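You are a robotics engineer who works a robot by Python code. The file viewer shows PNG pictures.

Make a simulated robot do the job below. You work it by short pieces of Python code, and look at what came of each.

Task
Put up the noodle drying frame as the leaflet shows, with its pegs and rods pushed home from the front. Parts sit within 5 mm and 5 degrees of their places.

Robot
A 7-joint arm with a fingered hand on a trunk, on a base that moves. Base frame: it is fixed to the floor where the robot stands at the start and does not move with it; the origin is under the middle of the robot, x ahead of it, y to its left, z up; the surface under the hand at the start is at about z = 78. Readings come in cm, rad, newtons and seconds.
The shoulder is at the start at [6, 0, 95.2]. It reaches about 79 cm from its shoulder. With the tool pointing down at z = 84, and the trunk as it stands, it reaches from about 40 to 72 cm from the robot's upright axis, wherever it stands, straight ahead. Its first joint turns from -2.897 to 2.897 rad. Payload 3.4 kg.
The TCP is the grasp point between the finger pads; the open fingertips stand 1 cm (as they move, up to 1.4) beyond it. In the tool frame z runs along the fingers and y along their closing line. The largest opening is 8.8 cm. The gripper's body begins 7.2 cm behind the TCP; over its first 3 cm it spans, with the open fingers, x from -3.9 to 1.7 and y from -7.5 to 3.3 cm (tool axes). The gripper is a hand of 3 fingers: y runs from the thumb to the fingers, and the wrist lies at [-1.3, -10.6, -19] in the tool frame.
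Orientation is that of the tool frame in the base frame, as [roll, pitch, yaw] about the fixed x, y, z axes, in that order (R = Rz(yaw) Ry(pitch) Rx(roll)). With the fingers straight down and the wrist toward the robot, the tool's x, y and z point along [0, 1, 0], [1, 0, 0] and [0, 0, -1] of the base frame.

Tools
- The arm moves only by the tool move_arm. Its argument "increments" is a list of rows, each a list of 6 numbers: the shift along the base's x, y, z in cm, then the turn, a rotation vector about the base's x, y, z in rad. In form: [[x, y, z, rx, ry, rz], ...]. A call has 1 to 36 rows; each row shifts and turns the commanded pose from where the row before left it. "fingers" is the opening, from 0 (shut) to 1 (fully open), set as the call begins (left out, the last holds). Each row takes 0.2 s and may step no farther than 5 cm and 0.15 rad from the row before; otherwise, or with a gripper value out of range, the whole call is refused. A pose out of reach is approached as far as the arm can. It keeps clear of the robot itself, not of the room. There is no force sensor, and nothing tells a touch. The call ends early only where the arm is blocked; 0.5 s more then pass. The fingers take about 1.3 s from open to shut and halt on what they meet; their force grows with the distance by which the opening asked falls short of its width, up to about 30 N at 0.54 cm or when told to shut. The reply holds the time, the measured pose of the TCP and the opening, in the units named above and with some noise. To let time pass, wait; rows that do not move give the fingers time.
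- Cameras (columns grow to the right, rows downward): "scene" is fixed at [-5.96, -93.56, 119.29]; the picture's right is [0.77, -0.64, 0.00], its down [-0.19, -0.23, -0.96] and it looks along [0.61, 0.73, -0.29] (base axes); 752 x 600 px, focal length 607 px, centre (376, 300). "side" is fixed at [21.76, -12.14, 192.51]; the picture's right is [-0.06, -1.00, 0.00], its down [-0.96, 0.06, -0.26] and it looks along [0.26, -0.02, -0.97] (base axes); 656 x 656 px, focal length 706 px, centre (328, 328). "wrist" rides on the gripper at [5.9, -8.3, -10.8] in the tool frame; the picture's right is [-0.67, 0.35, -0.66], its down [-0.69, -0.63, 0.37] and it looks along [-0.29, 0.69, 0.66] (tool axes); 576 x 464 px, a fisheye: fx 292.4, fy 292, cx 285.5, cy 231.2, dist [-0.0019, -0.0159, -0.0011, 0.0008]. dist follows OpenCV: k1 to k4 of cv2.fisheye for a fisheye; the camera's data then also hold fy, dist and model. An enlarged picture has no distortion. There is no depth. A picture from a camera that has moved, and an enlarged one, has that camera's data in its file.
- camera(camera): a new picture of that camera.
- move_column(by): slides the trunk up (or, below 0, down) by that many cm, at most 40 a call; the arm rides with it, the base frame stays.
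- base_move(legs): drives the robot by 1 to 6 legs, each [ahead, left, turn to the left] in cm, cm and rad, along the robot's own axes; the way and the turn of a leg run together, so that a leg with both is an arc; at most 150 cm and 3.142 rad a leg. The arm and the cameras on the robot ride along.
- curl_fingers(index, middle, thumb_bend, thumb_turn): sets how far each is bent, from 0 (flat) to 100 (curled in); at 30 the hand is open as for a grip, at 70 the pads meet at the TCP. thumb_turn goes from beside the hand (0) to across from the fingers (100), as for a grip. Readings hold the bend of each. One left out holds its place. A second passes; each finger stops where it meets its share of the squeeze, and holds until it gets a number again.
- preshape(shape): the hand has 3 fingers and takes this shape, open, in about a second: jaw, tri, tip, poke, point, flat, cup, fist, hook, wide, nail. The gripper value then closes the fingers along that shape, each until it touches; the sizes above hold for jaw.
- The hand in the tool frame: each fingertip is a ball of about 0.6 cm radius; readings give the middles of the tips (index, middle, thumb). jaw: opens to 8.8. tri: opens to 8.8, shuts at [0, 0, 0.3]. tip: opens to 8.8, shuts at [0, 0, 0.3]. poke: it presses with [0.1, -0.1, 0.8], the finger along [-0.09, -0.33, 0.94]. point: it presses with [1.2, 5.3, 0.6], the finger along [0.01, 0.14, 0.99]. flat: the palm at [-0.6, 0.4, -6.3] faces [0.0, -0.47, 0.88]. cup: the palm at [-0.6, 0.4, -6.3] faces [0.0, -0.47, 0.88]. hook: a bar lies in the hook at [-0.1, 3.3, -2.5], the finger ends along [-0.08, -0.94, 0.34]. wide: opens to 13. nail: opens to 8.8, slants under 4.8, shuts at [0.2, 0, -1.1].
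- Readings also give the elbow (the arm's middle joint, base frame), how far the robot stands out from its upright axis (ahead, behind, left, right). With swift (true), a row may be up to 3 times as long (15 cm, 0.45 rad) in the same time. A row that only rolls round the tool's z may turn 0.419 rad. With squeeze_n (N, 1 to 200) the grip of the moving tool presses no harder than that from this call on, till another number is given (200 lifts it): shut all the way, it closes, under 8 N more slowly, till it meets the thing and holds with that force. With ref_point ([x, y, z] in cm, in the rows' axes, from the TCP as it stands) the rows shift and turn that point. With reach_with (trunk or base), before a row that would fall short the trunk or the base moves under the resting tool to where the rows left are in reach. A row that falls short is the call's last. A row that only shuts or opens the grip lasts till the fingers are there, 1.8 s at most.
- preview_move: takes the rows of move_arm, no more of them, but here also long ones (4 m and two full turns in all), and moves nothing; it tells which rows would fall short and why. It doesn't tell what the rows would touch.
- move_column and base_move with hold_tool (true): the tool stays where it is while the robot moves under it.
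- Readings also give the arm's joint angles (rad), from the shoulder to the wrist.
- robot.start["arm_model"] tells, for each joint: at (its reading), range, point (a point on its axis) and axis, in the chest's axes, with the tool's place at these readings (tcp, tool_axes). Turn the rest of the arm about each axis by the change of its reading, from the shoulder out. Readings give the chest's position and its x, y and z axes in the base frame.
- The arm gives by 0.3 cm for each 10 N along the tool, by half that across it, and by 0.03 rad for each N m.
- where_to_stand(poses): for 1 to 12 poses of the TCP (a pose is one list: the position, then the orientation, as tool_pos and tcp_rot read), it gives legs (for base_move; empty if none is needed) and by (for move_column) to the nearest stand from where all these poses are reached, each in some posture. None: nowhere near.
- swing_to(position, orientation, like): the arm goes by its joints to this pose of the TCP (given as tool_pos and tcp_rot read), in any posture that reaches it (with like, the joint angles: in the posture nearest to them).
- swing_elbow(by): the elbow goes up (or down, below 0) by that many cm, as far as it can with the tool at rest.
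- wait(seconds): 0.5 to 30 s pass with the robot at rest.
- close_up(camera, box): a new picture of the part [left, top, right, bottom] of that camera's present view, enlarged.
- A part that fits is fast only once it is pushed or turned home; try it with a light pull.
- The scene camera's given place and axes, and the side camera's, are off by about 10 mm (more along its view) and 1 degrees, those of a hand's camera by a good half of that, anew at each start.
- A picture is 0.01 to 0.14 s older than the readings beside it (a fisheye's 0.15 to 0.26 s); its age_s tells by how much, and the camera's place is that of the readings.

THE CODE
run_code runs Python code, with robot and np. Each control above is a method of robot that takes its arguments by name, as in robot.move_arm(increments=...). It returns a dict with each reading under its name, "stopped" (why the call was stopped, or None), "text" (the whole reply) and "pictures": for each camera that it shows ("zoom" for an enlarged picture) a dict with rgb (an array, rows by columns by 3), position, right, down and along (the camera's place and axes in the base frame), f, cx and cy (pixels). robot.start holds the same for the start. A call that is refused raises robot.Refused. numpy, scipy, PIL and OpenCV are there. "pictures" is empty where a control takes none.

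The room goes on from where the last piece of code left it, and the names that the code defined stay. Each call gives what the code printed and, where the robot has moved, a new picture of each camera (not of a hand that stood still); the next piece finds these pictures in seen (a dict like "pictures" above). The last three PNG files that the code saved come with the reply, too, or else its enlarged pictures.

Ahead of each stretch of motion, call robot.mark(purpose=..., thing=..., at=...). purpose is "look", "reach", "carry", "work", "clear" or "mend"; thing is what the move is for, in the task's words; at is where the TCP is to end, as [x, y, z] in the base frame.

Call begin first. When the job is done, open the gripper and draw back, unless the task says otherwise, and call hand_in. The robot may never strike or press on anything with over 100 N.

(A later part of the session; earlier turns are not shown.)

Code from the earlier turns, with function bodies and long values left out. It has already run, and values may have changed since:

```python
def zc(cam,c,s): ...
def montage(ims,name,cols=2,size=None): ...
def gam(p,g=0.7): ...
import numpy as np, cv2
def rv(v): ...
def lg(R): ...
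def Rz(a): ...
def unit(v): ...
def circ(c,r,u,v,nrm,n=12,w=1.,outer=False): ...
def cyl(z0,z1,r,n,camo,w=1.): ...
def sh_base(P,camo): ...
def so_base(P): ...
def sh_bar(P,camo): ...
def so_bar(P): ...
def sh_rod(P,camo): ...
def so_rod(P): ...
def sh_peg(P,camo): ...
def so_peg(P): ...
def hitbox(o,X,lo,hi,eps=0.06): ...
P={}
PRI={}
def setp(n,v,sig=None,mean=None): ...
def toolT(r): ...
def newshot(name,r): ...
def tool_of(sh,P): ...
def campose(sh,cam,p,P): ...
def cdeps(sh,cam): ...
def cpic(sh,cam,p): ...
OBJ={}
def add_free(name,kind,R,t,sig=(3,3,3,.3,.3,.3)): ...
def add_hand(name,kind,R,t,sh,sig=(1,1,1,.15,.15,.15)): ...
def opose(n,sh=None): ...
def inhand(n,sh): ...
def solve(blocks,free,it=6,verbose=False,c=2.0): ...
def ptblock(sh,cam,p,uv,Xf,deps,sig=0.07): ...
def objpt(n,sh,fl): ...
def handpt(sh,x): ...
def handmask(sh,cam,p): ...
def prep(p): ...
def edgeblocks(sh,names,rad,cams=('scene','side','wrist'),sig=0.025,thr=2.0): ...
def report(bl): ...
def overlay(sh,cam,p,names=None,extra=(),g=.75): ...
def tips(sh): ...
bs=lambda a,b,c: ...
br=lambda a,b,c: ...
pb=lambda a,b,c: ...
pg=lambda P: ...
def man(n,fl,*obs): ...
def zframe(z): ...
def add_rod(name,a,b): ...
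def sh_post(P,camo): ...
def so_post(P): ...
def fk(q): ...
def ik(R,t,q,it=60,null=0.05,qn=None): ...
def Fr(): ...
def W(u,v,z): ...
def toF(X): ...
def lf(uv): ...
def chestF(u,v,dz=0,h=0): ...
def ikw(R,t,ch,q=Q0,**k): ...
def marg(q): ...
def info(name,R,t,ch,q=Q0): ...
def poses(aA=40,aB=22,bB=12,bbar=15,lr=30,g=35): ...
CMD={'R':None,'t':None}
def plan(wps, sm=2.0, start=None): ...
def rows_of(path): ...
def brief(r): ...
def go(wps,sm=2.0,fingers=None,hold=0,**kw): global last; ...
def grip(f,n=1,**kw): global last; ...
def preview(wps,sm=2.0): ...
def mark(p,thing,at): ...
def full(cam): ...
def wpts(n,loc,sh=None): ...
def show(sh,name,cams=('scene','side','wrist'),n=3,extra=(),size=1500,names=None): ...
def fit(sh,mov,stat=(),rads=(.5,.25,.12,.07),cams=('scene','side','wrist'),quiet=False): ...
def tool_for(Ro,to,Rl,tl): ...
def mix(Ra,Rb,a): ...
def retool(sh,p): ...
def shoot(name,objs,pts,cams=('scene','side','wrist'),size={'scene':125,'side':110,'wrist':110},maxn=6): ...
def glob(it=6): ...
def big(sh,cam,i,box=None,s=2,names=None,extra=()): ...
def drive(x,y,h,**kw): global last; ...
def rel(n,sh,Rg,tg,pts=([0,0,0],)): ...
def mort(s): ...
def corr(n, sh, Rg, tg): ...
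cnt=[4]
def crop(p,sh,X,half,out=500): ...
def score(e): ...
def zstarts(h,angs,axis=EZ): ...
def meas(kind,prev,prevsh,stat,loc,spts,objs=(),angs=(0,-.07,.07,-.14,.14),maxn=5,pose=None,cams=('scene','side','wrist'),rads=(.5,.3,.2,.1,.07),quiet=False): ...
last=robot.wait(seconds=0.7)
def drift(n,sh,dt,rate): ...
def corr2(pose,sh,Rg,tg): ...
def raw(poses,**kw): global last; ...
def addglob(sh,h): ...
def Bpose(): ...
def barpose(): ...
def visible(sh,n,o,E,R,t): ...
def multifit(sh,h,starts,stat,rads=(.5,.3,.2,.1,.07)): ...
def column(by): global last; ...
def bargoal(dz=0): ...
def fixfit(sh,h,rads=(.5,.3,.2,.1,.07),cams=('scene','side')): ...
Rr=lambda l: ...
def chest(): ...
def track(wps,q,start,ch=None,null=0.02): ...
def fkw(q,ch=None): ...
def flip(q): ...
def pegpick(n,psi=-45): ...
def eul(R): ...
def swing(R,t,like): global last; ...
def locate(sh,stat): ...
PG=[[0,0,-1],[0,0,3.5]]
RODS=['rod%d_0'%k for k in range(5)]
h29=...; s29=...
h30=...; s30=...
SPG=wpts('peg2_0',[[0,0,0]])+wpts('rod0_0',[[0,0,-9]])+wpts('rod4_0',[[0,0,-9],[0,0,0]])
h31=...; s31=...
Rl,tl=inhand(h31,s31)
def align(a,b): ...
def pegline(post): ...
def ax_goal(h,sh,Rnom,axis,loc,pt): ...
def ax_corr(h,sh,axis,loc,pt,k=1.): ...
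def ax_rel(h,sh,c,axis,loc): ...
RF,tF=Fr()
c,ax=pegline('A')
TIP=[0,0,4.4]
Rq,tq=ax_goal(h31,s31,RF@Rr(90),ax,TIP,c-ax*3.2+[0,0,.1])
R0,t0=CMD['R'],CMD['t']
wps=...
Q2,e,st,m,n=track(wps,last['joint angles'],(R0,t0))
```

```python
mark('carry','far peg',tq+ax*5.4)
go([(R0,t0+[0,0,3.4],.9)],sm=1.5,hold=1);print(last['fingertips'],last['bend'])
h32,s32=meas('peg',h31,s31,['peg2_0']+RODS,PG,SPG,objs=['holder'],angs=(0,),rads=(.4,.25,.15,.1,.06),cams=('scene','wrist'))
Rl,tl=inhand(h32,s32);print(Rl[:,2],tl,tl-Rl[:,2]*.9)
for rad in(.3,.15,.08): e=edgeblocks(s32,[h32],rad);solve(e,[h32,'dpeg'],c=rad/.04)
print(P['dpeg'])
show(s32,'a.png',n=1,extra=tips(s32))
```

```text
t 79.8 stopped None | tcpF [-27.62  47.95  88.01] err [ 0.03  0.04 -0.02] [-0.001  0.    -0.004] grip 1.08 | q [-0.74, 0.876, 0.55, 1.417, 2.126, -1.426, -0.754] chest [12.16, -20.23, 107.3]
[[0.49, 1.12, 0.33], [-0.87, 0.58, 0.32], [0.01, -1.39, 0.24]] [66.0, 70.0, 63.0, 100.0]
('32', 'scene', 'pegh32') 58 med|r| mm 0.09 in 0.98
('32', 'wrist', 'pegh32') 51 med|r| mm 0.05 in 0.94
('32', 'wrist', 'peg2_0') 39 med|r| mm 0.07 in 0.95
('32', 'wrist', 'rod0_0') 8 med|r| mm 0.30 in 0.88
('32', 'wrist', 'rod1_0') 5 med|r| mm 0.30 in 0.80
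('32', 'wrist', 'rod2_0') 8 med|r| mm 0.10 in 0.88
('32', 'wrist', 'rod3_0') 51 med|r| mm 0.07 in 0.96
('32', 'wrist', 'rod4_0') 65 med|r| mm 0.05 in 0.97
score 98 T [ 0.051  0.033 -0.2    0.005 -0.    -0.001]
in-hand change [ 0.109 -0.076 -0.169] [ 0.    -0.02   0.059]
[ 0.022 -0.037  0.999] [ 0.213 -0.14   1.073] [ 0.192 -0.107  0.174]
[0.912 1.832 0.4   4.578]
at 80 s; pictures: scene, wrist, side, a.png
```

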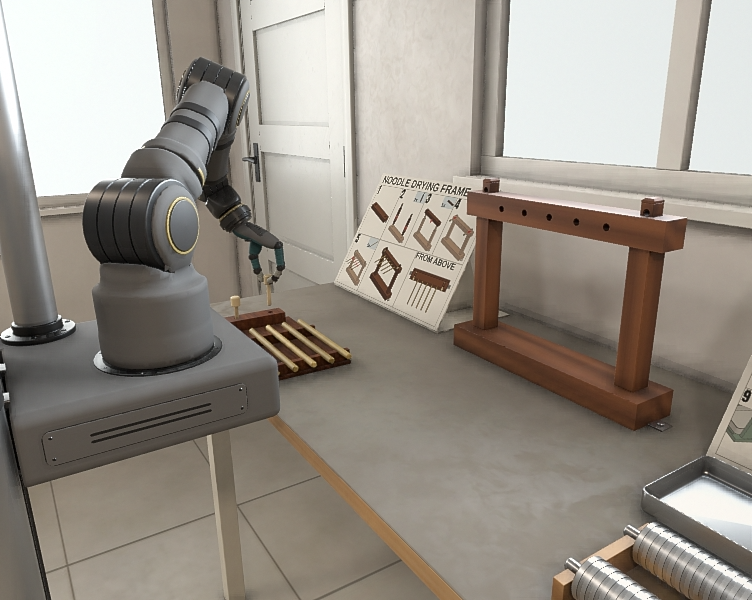

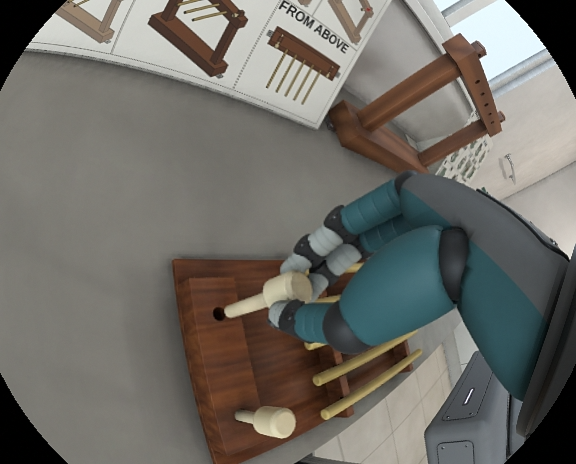

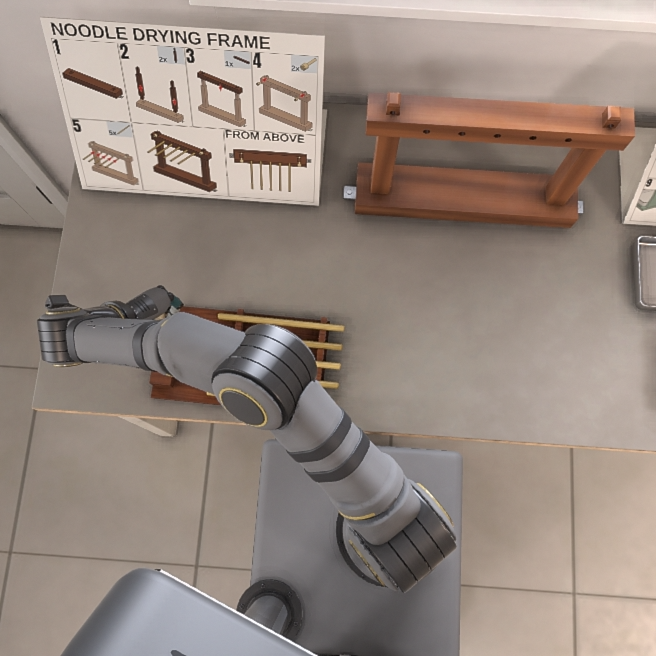

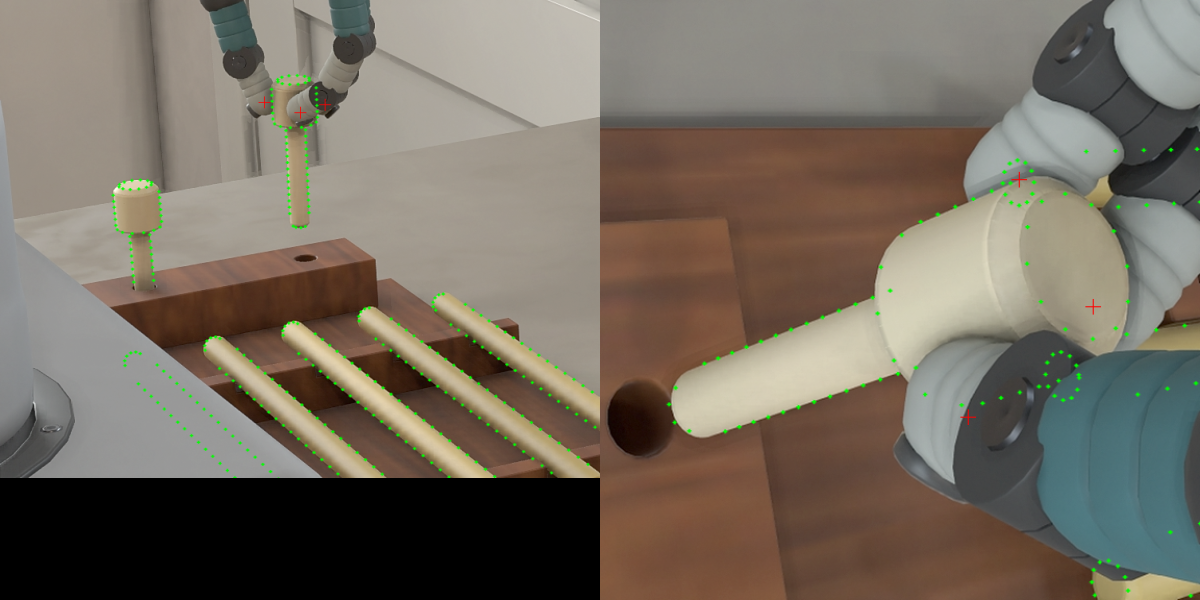

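```python
TIP=[0,0,4.58]
Rq,tq=ax_goal(h31,s31,RF@Rr(90),ax,TIP,c-ax*3.0+[0,0,.1]);R0,t0=CMD['R'],CMD['t']
wps=[(mix(R0,Rq,.1),t0+[1,-2,3.5],2.5,.12),(mix(R0,Rq,.65),W(-11,15,105),4,.125),(Rq,tq-ax*2.5+RF@[0,2,0],4,.125),(Rq,tq-ax*1,1.5),(Rq,tq,1)]
go(wps,hold=2);print(last['fingertips'],last['bend'])
FR=['bar','A','B']
def spts(post): return wpts(post,[[0,0,24.5]])+[wpts(post,[[0,0,21]])[0]+Fr()[0]@[-2,d,0] for d in(-3,6)]
def measpeg(prev,ps,post,**k):
    h,s=meas('peg',prev,ps,FR,[[0,0,4],[0,0,-1]],spts(post),objs=['base'],angs=(0,),rads=k.pop('rads',(.4,.25,.15,.1,.06)),maxn=4,**k);return h,s
h33,s33=measpeg(h31,s31,'A')
ax_rel(h33,s33,c,ax,TIP)
show(s33,'a.png',n=2,extra=tips(s33))
```

```text
t 84.8 stopped None | tcpF [ -8.81 -15.12 106.45] err [-0.05 -0.04 -0.03] [-0.003  0.    -0.001] grip 1.02 | q [0.246, 0.407, -0.251, 2.157, 0.253, -0.946, 1.501] chest [12.08, -20.23, 107.24]
[[0.49, 1.12, 0.33], [-0.87, 0.58, 0.32], [-0.08, -1.39, 0.25]] [66.0, 70.0, 63.0, 100.0]
('33', 'scene', 'pegh33') 51 med|r| mm 0.19 in 0.96
('33', 'side', 'pegh33') 58 med|r| mm 0.08 in 1.00
('33', 'wrist', 'pegh33') 55 med|r| mm 0.06 in 1.00
('33', 'wrist', 'bar') 60 med|r| mm 0.05 in 0.98
('33', 'wrist', 'A') 45 med|r| mm 0.09 in 0.93
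score 138 T [ 0.166  0.071  0.032  0.001  0.    -0.001]
in-hand change [0.04  0.053 0.017] [ 0.009 -0.023  0.045]
pegh33 tip rel (u,v,z) [-2.871 -0.039  0.044] axis err (v,z) [ 0.006 -0.023]
at 85 s; pictures: scene, wrist, side, a.png
```

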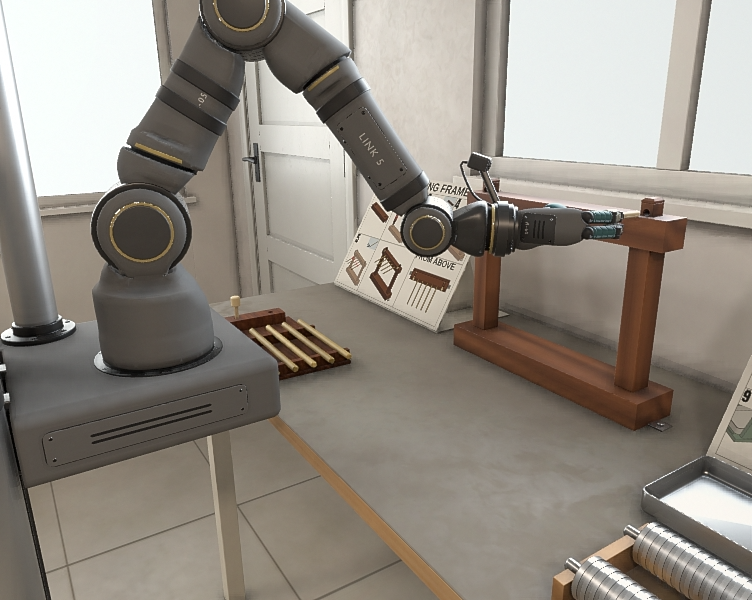

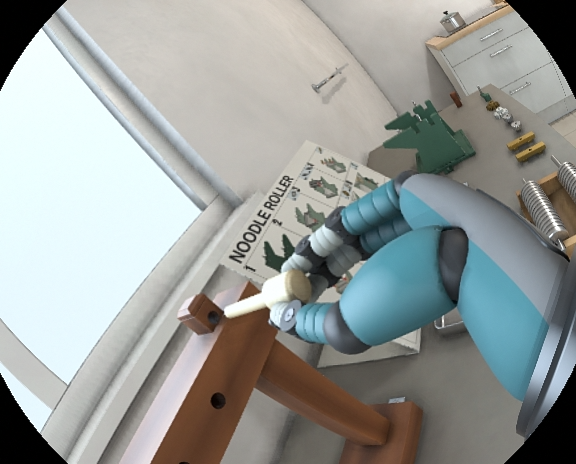

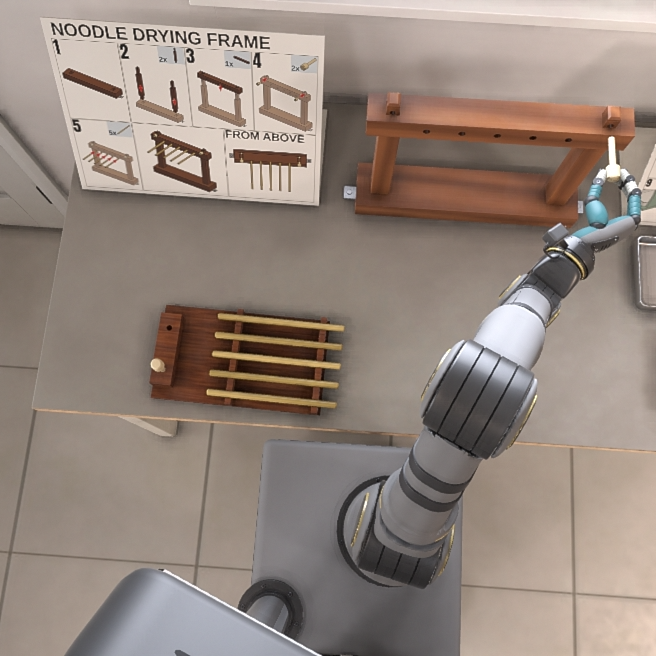

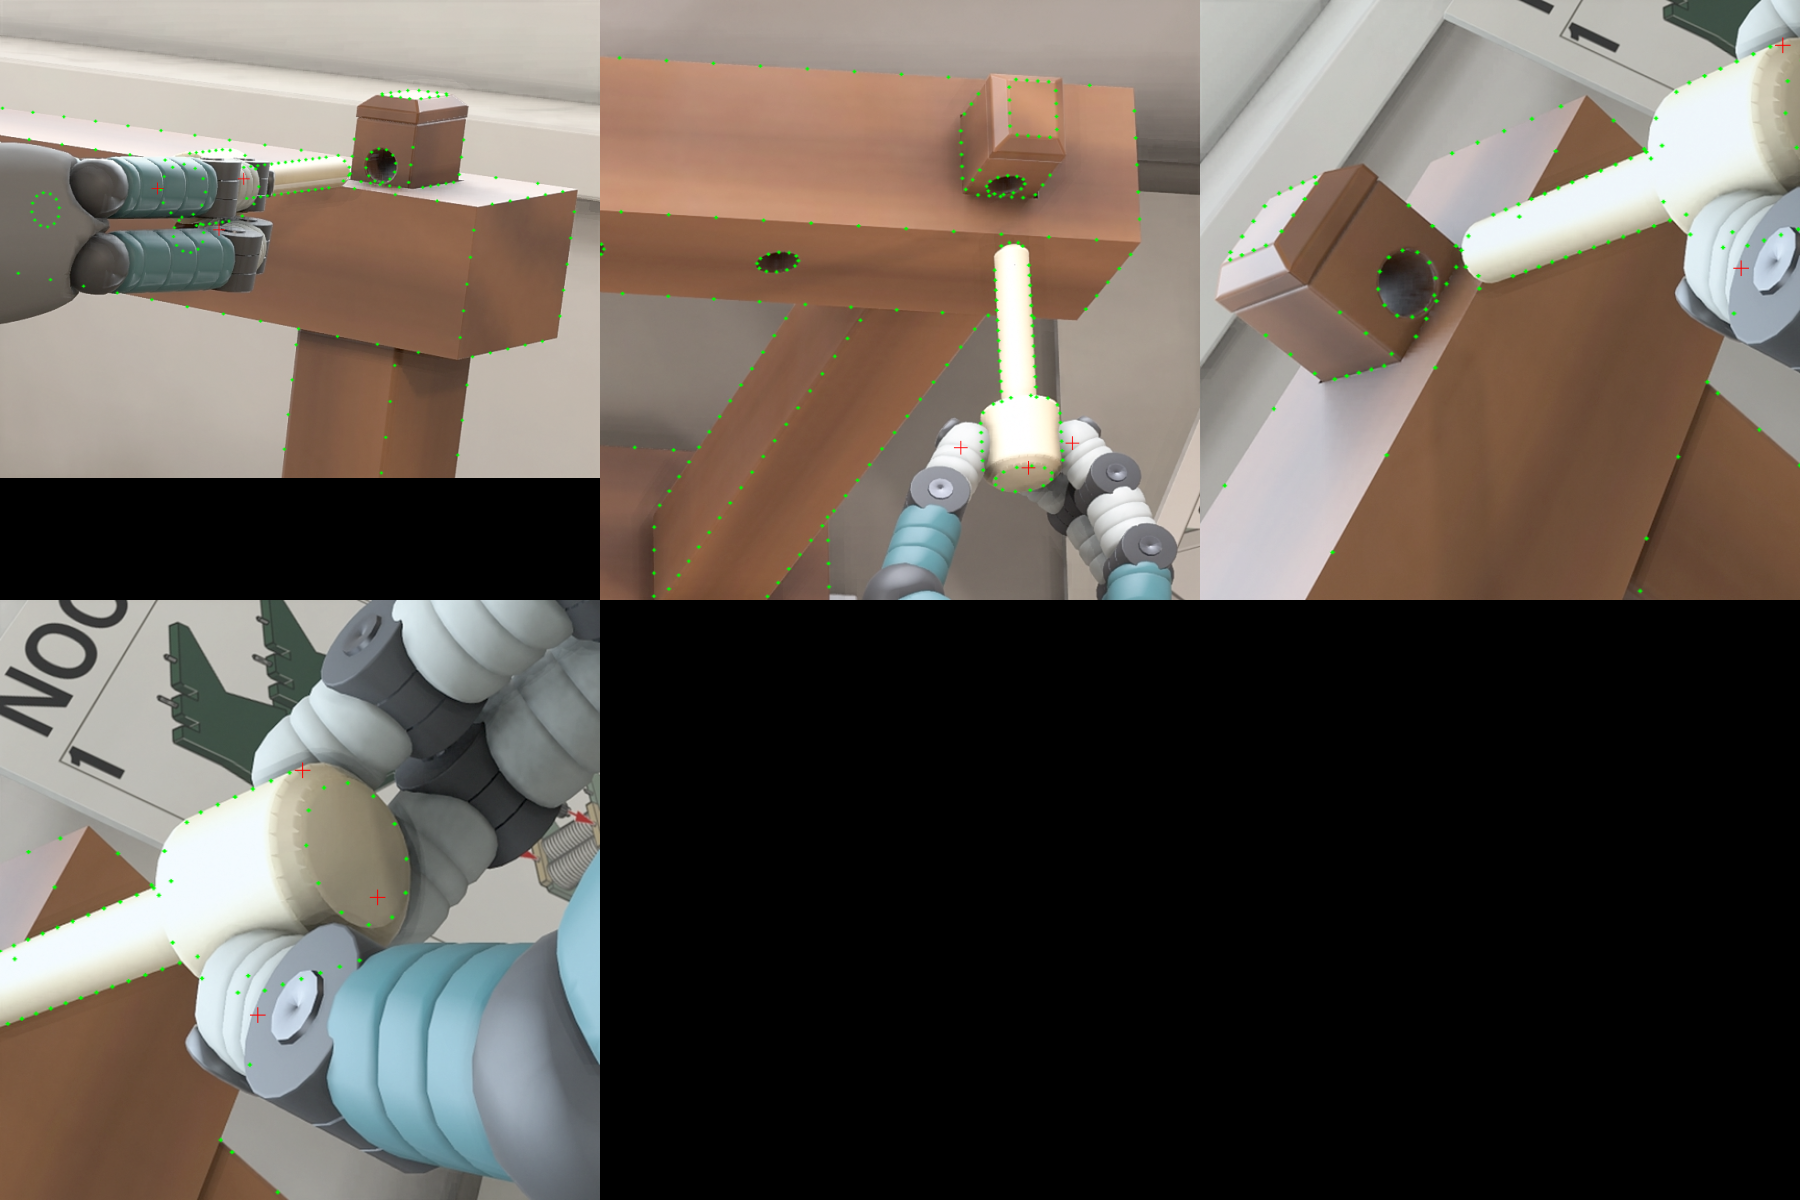

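```python
R1,t1=ax_corr(h33,s33,ax,TIP,c-ax*1.4)
go([(R1,t1,.5,.02)],sm=1,hold=2)
h34,s34=measpeg(h33,s33,'A',quiet=True)
d,a=ax_rel(h34,s34,c,ax,TIP)
show(s34,'a.png',n=1,extra=tips(s34))
```

```text
t 86.1 stopped None | tcpF [ -7.21 -15.03 106.32] err [ 0.08 -0.04  0.02] [0.002 0.    0.004] grip 1.0 | q [0.237, 0.454, -0.237, 2.1, 0.286, -0.951, 1.503] chest [12.08, -20.23, 107.24]
score 140 T [ 0.155  0.049  0.131  0.     0.001 -0.001]
in-hand change [ 0.047 -0.021 -0.012] [ 0.002  0.021 -0.043]
pegh34 tip rel (u,v,z) [-1.364  0.092  0.221] axis err (v,z) [0.009 0.019]
at 86 s; pictures: scene, wrist, side, a.png
```

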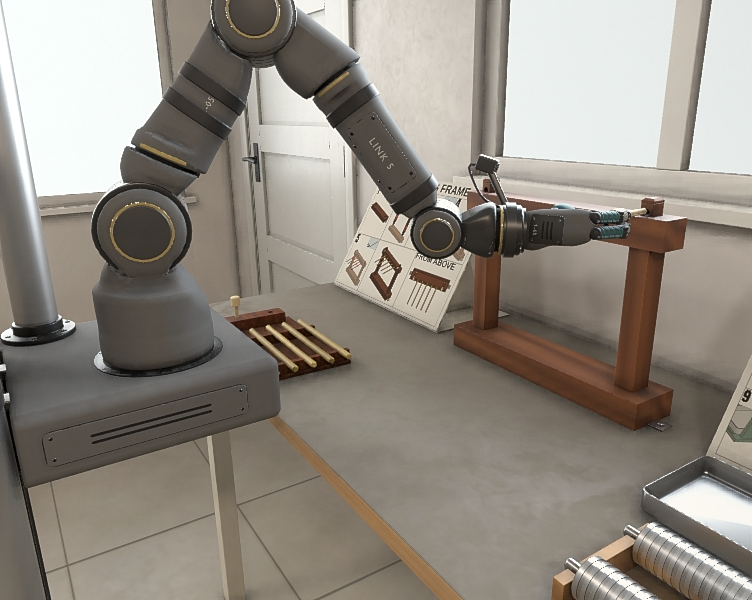

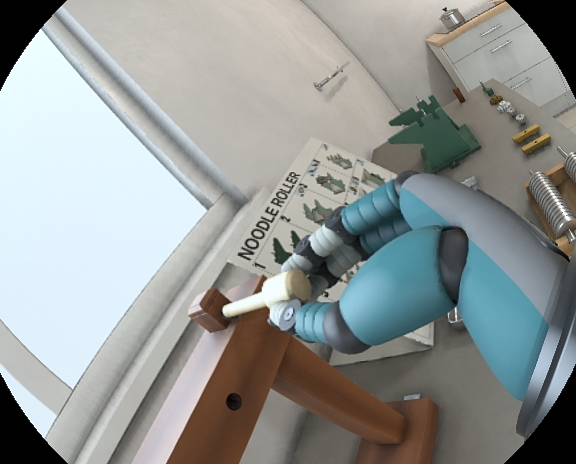

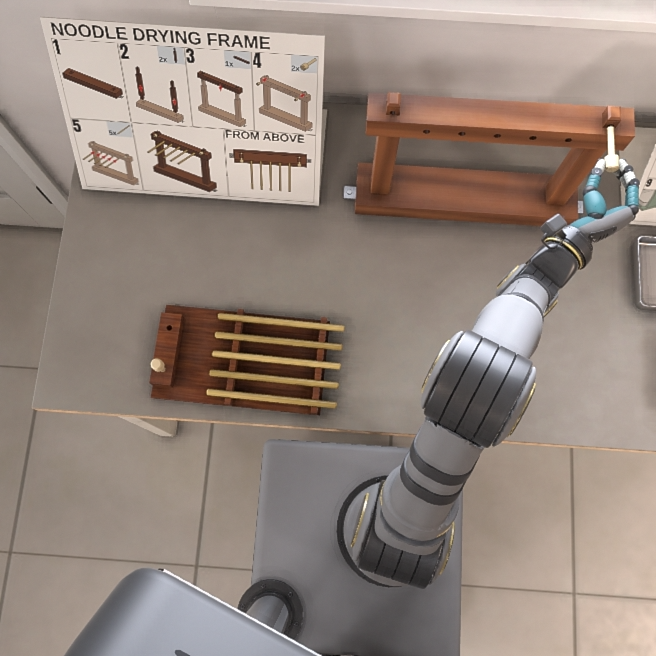

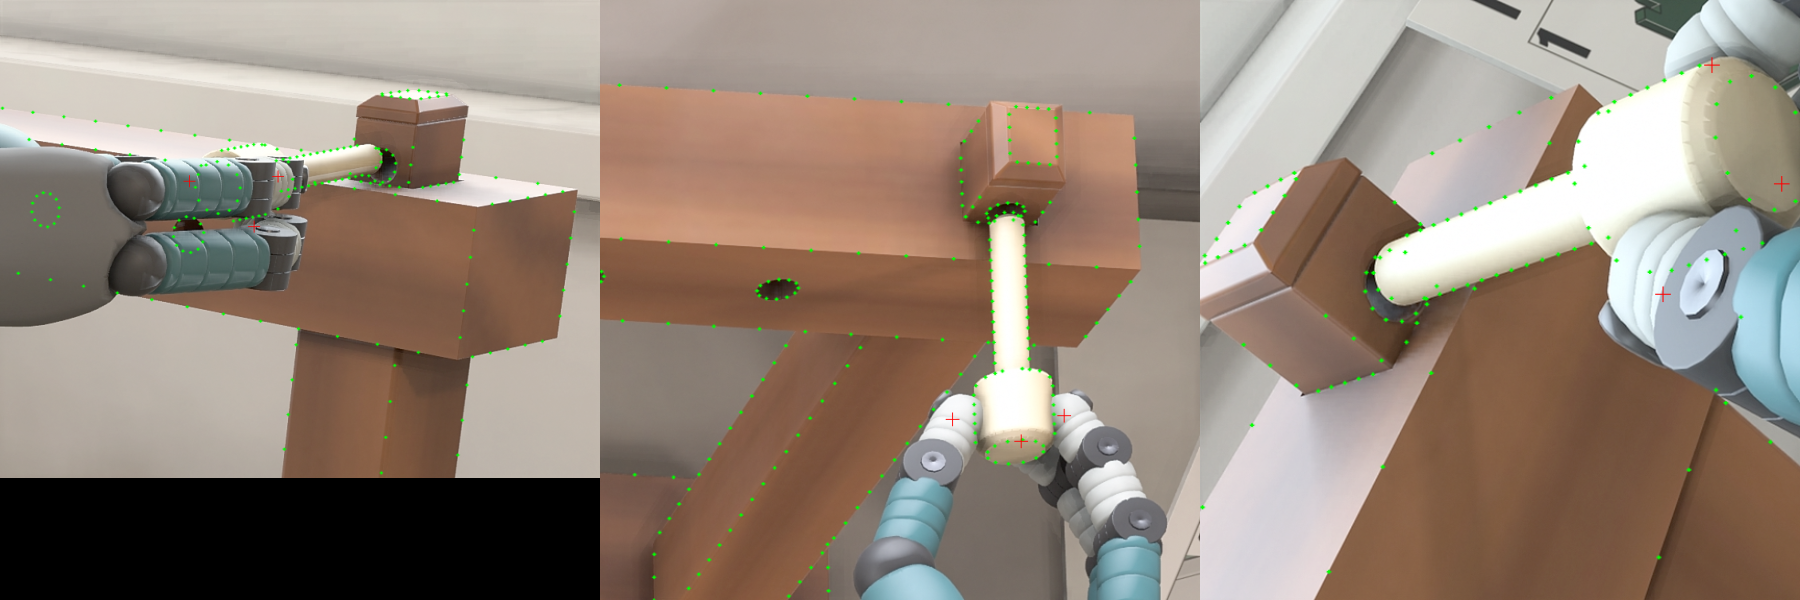

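```python
R1,t1=ax_corr(h34,s34,ax,TIP,c-ax*1.25,k=.8)
raw([(R1,t1),(R1,t1),(R1,t1)])
h35,s35=measpeg(h34,s34,'A',quiet=True)
d,a=ax_rel(h35,s35,c,ax,TIP)
if np.hypot(d[1],d[2])<.1:
    mark('work','far peg',tq+ax*5.4)
    R1,t1=ax_corr(h35,s35,ax,TIP,c-ax*1.1,k=0)
    raw([(R1,t1),(R1,t1+ax*.3),(R1,t1+ax*.7),(R1,t1+ax*.7)])
    h36,s36=measpeg(h35,s35,'A',quiet=True)
    d,a=ax_rel(h36,s36,c,ax,TIP);show(s36,'a.png',n=1,extra=tips(s36))
else: show(s35,'a.png',n=1,extra=tips(s35))
```

```text
t 86.8 stopped None | tcpF [ -7.21 -15.18 106.11] err [-0.04 -0.12 -0.06] [-0.002 -0.002  0.001] grip 1.0 | q [0.232, 0.459, -0.237, 2.096, 0.304, -0.946, 1.485] chest [12.08, -20.23, 107.24]
score 145 T [ 0.201  0.135  0.069  0.001 -0.004 -0.003]
in-hand change [ 0.004 -0.005 -0.037] [-0.002 -0.005  0.038]
pegh35 tip rel (u,v,z) [-1.313 -0.036 -0.062] axis err (v,z) [-0.007  0.008]
t 87.8 stopped None | tcpF [ -6.32 -15.04 106.34] err [-0.05 -0.01  0.11] [-0.001  0.     0.003] grip 1.0 | q [0.227, 0.476, -0.232, 2.059, 0.323, -0.929, 1.471] chest [12.09, -20.23, 107.24]
score 110 T [-0.059  0.128  0.015 -0.001 -0.    -0.003]
in-hand change [-0.014  0.025  0.14 ] [0.03  0.027 0.01 ]
pegh36 tip rel (u,v,z) [-0.441  0.092  0.014] axis err (v,z) [0.023 0.032]
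at 88 s; pictures: scene, wrist, side, a.png
```

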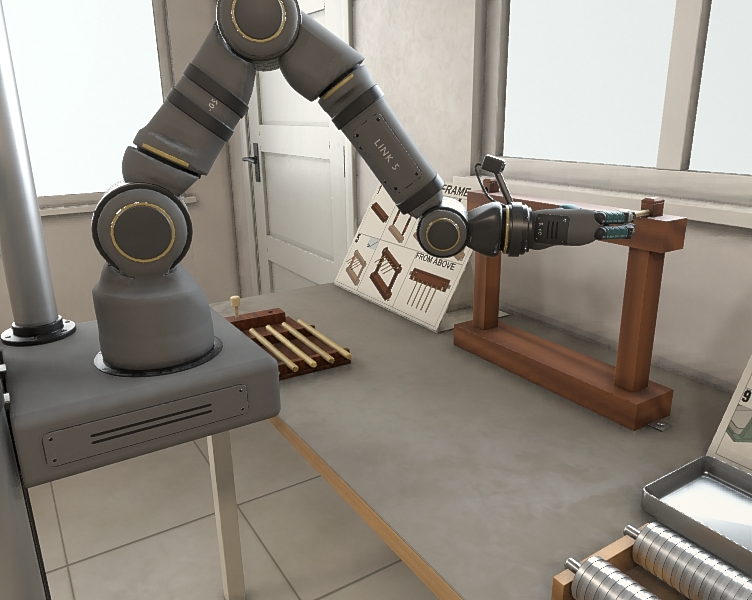

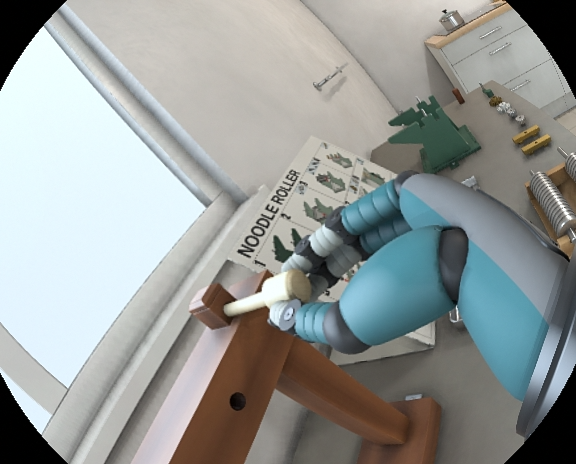

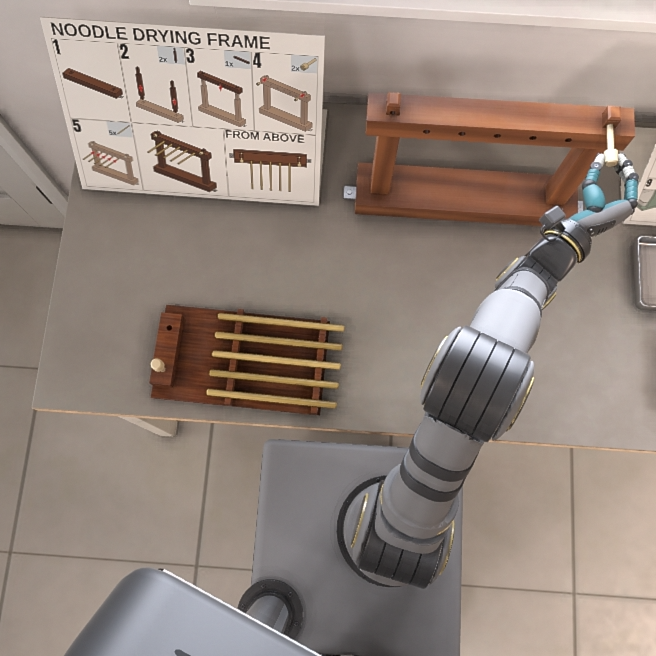

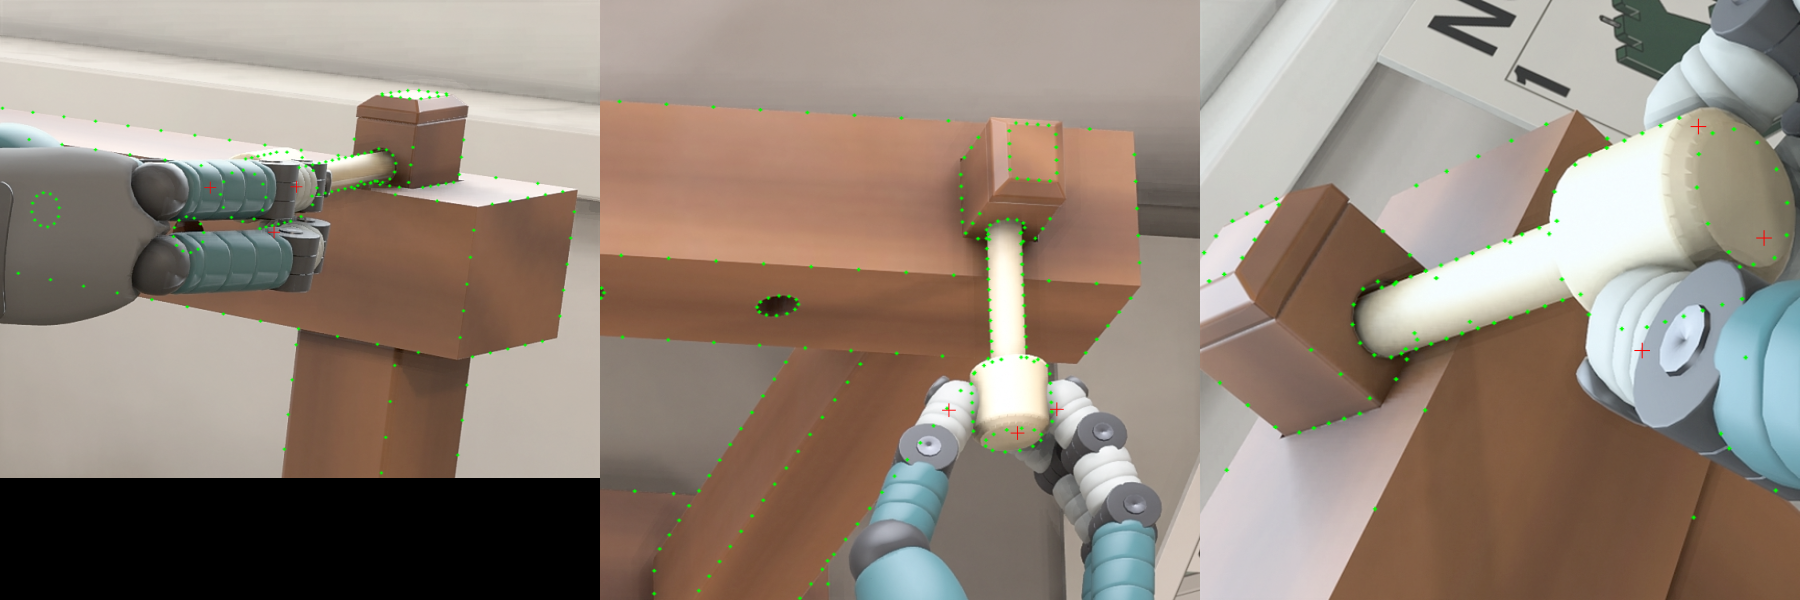

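```python
R0,t0=CMD['R'],CMD['t']
go([(R0,t0+ax*1.0+[0,0,.05],.5),(R0,t0+ax*3.2+[0,0,.05],.5)],sm=1,hold=2)
h37,s37=measpeg(h35,s35,'A',quiet=True,pose=(opose(h35,s35)[0],c-ax*2.3))
d,a=ax_rel(h37,s37,c,ax,[0,0,0]);show(s37,'a.png',n=1,extra=tips(s37))
montage([zc('side',(612,122),50),gam(zc('wrist',(255,300),110))],'b.png')
```

```text
t 90.1 stopped None | tcpF [ -3.05 -15.02 106.31] err [ 0.03 -0.01  0.03] [-0.002 -0.002  0.001] grip 1.01 | q [0.213, 0.552, -0.218, 1.927, 0.382, -0.876, 1.428] chest [12.08, -20.23, 107.24]
score 65 T [-0.035  0.13  -0.05   0.002 -0.003 -0.002]
in-hand change [ 0.048 -0.061 -0.107] [-0.033 -0.023  0.   ]
pegh37 tip rel (u,v,z) [-2.176  0.07   0.045] axis err (v,z) [-0.039 -0.015]
at 90 s; pictures: scene, wrist, side, a.png, b.png
```

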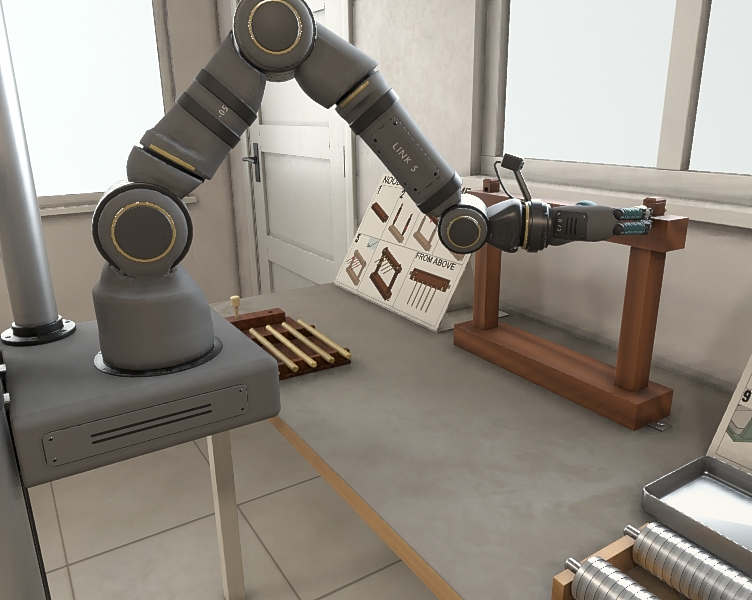

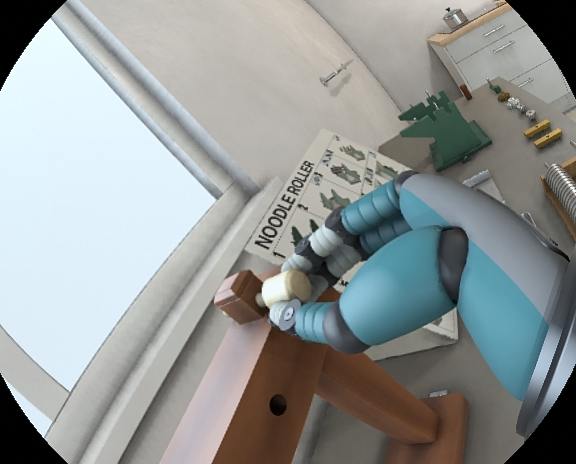

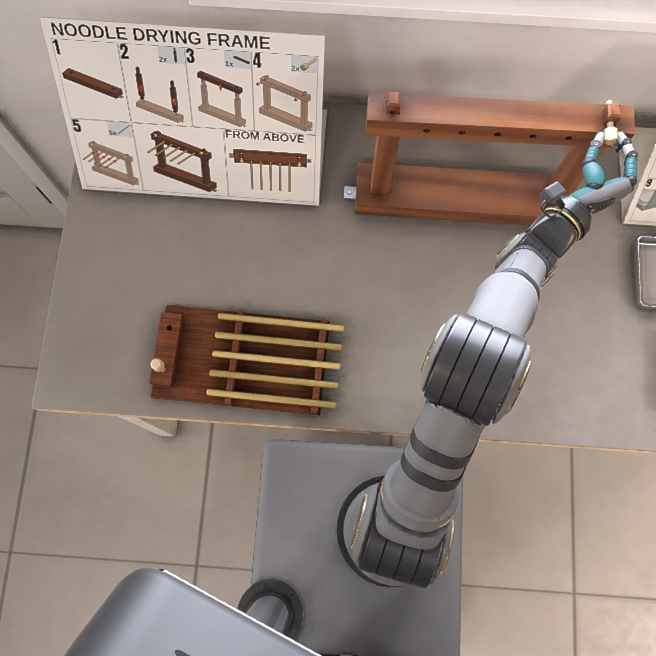

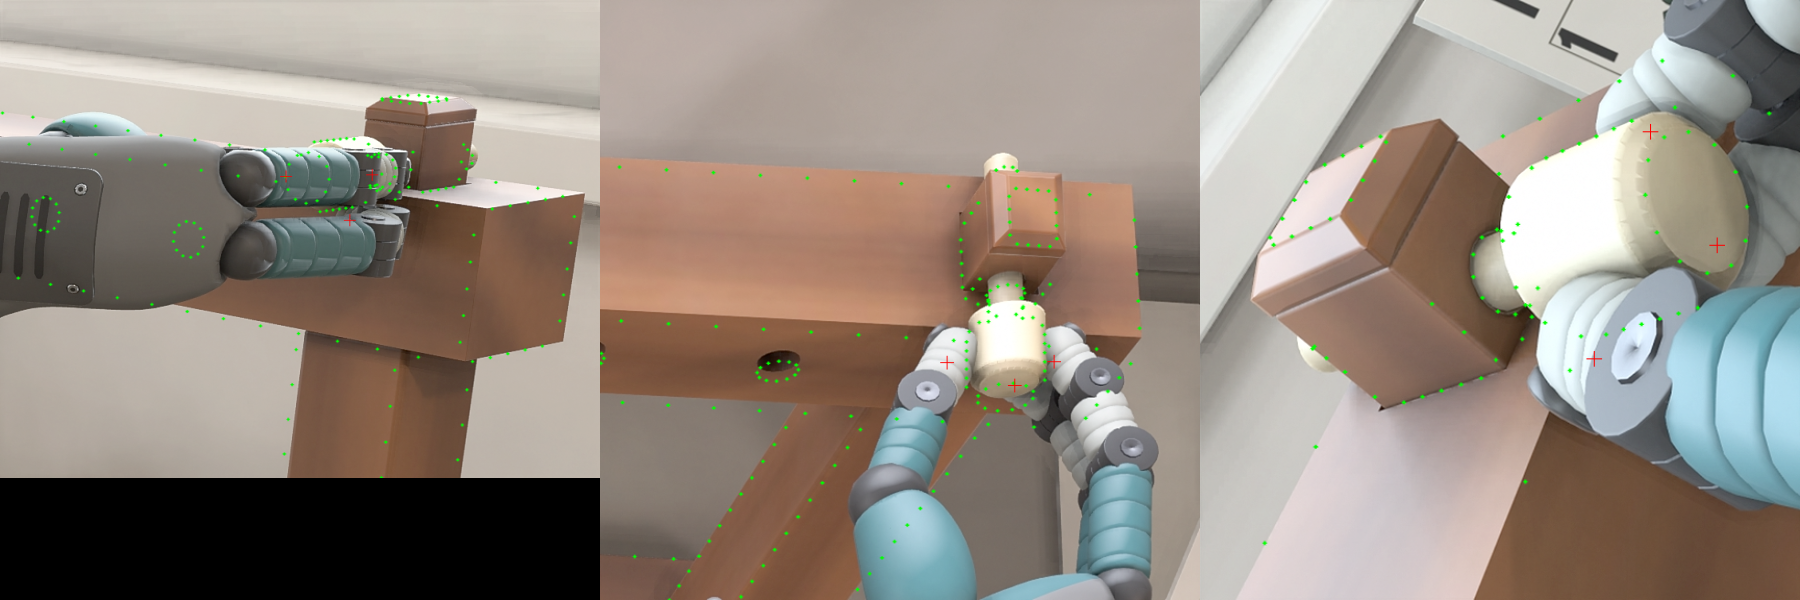

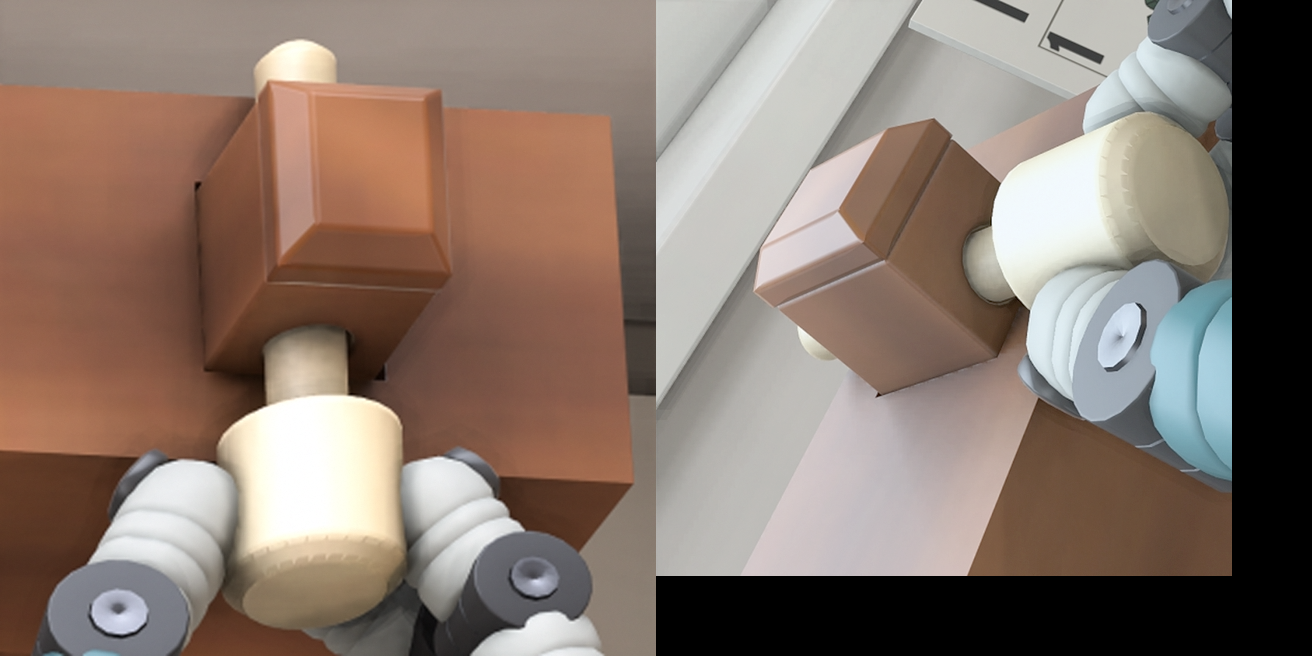

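```python
def fitall(sh,h,rads=(.4,.3,.2,.12,.07),frame=('bar','A','B'),cams=('scene','side','wrist')):
    # refits the frame parts too (they have play); names get the shot's suffix
    nm=[]
    for n in frame:
        m=n+'@'+sh['name']
        if m not in sh['objs']:
            add_free(m,OBJ[n][0],*opose(n),sig=(.3,.3,.03,.004,.015,.015) if n=='bar' else (.03,.03,.03,.006,.015,.01));sh['objs'][m]=sh['objs'].pop(n)
        nm.append(m)
    n='T'+sh['name'];pri=PRI[n];PRI[n]=(np.zeros(6),np.array([.15]*3+[.004]*3));hh=[h] if h else []
    for rad in rads:
        e=edgeblocks(sh,nm+hh,rad,cams=cams);solve(e,nm+hh+[n],c=rad/.04,it=4)
    PRI[n]=pri;sh['eall']=e
    b='bar@'+sh['name'];R,t=opose(b);R0,t0=opose('bar');RF=Fr()[0]
    print('bar shift L',(RF.T@(t+R@[0,15,4]-t0-R0@[0,15,4])).round(2),'R',(RF.T@(t+R@[0,-15,4]-t0-R0@[0,-15,4])).round(2),'rot',(RF.T@lg(R@R0.T)).round(3))
    if h:
        Rh,th=opose(h,sh);print(h,'in bar frame: origin',(R.T@(th-t)).round(3),'axis',(R.T@Rh[:,2]).round(3))
    return e
Rt,tt=tool_of(s37,P);Rl,tl=inhand(h35,s35);add_hand(h37,'peg',Rt@Rl,tt+Rt@tl,s37)
report(fitall(s37,h37));print(inhand(h37,s37)[1])
show(s37,'a.png',n=1)
```

```text
bar shift L [ 0.14  0.   -0.02] R [0.34 0.   0.02] rot [-0.001  0.015  0.007]
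pegh37 in bar frame: origin [ -2.165 -14.914   4.484] axis [ 1.    -0.011  0.003]
('37', 'scene', 'bar@37') 49 med|r| mm 0.07 in 0.96
('37', 'scene', 'A@37') 38 med|r| mm 0.11 in 0.97
('37', 'scene', 'pegh37') 27 med|r| mm 0.28 in 0.81
('37', 'side', 'bar@37') 55 med|r| mm 0.04 in 0.98
('37', 'side', 'A@37') 54 med|r| mm 0.16 in 0.93
('37', 'side', 'pegh37') 39 med|r| mm 0.20 in 0.95
('37', 'wrist', 'bar@37') 44 med|r| mm 0.06 in 1.00
('37', 'wrist', 'A@37') 37 med|r| mm 0.07 in 0.97
('37', 'wrist', 'pegh37') 30 med|r| mm 0.18 in 1.00
[ 0.212 -0.066  1.175]
at 90 s; pictures: a.png
```

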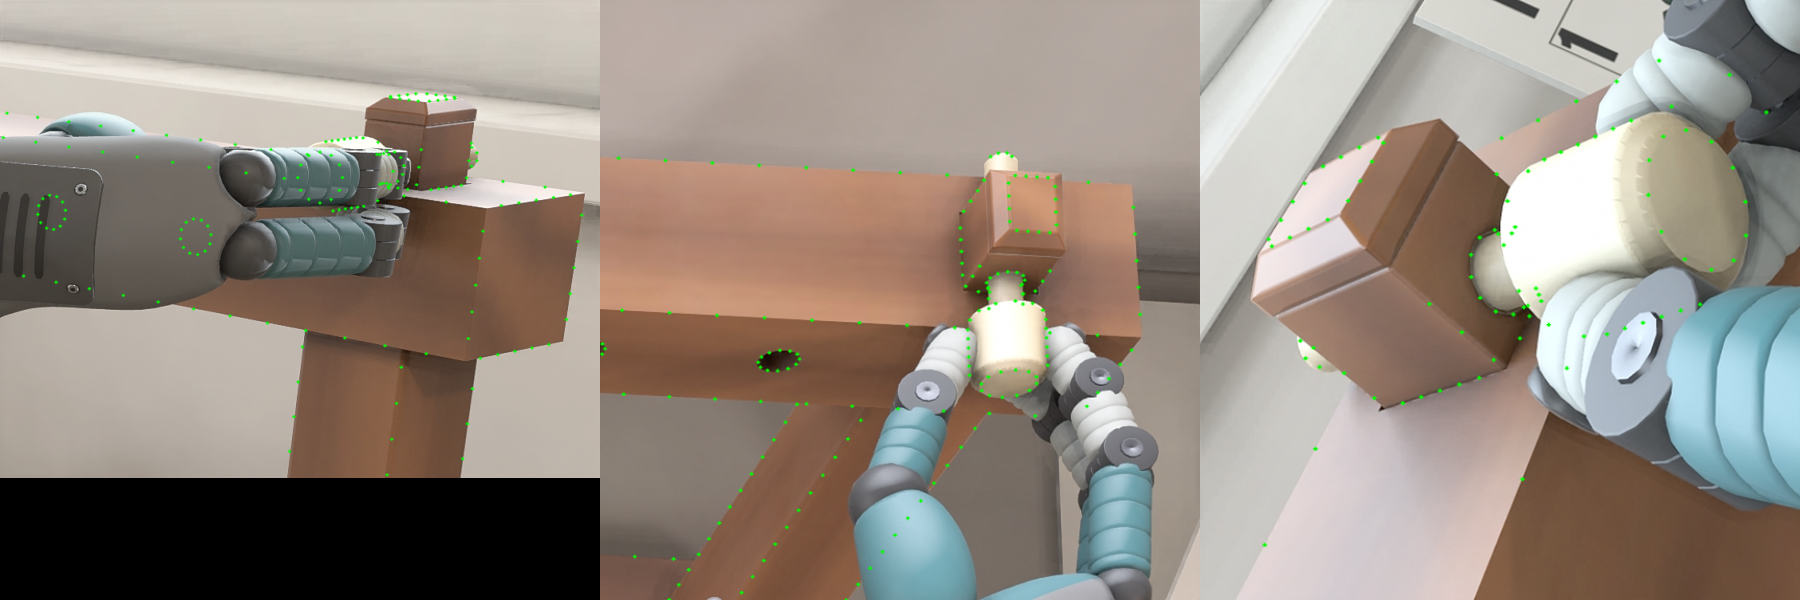

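```python
R0,t0=CMD['R'],CMD['t']
raw([(R0,t0-ax*.25),(R0,t0-ax*.5),(R0,t0-ax*.7),(R0,t0-ax*.7),(R0,t0-ax*.7)])
def measF(kind,prev,ps,loc,sp,rads=(.5,.3,.2,.12,.07),maxn=4,objs=(),pose=None):
    cnt[0]+=1;nm=str(cnt[0]);h=kind+'h'+nm
    def pf(sh):
        add_hand(h,kind,*(pose or opose(prev,sh)),sh);return wpts(h,loc,sh)+list(sp)
    sh=shoot(nm,FR+['base',h]+list(objs),pf,maxn=maxn);e=fitall(sh,h,rads);print('score',score(e),'T',P['T'+nm])
    Rl,tl=inhand(h,sh);print('in hand',tl.round(3),Rl[:,2].round(3));return h,sh
h38,s38=measF('peg',h37,s37,[[0,0,4],[0,0,-1]],spts('A')+wpts('B',[[0,0,23]]))
show(s38,'a.png',n=1)
```

```text
t 91.2 stopped None | tcpF [ -3.85 -15.   106.24] err [-0.07  0.02 -0.04] [-0.002 -0.002 -0.001] grip 1.05 | q [0.216, 0.536, -0.22, 1.955, 0.368, -0.888, 1.436] chest [12.09, -20.23, 107.24]
bar shift L [0.   0.01 0.  ] R [-0.01  0.01  0.  ] rot [ 0.     0.001 -0.   ]
pegh38 in bar frame: origin [ -2.445 -14.965   4.474] axis [1.    0.006 0.006]
score 491 T [ 0.232  0.119  0.021  0.001  0.    -0.002]
in hand [ 0.202 -0.061  1.17 ] [ 0.035 -0.056  0.998]
at 91 s; pictures: scene, wrist, side, a.png
```

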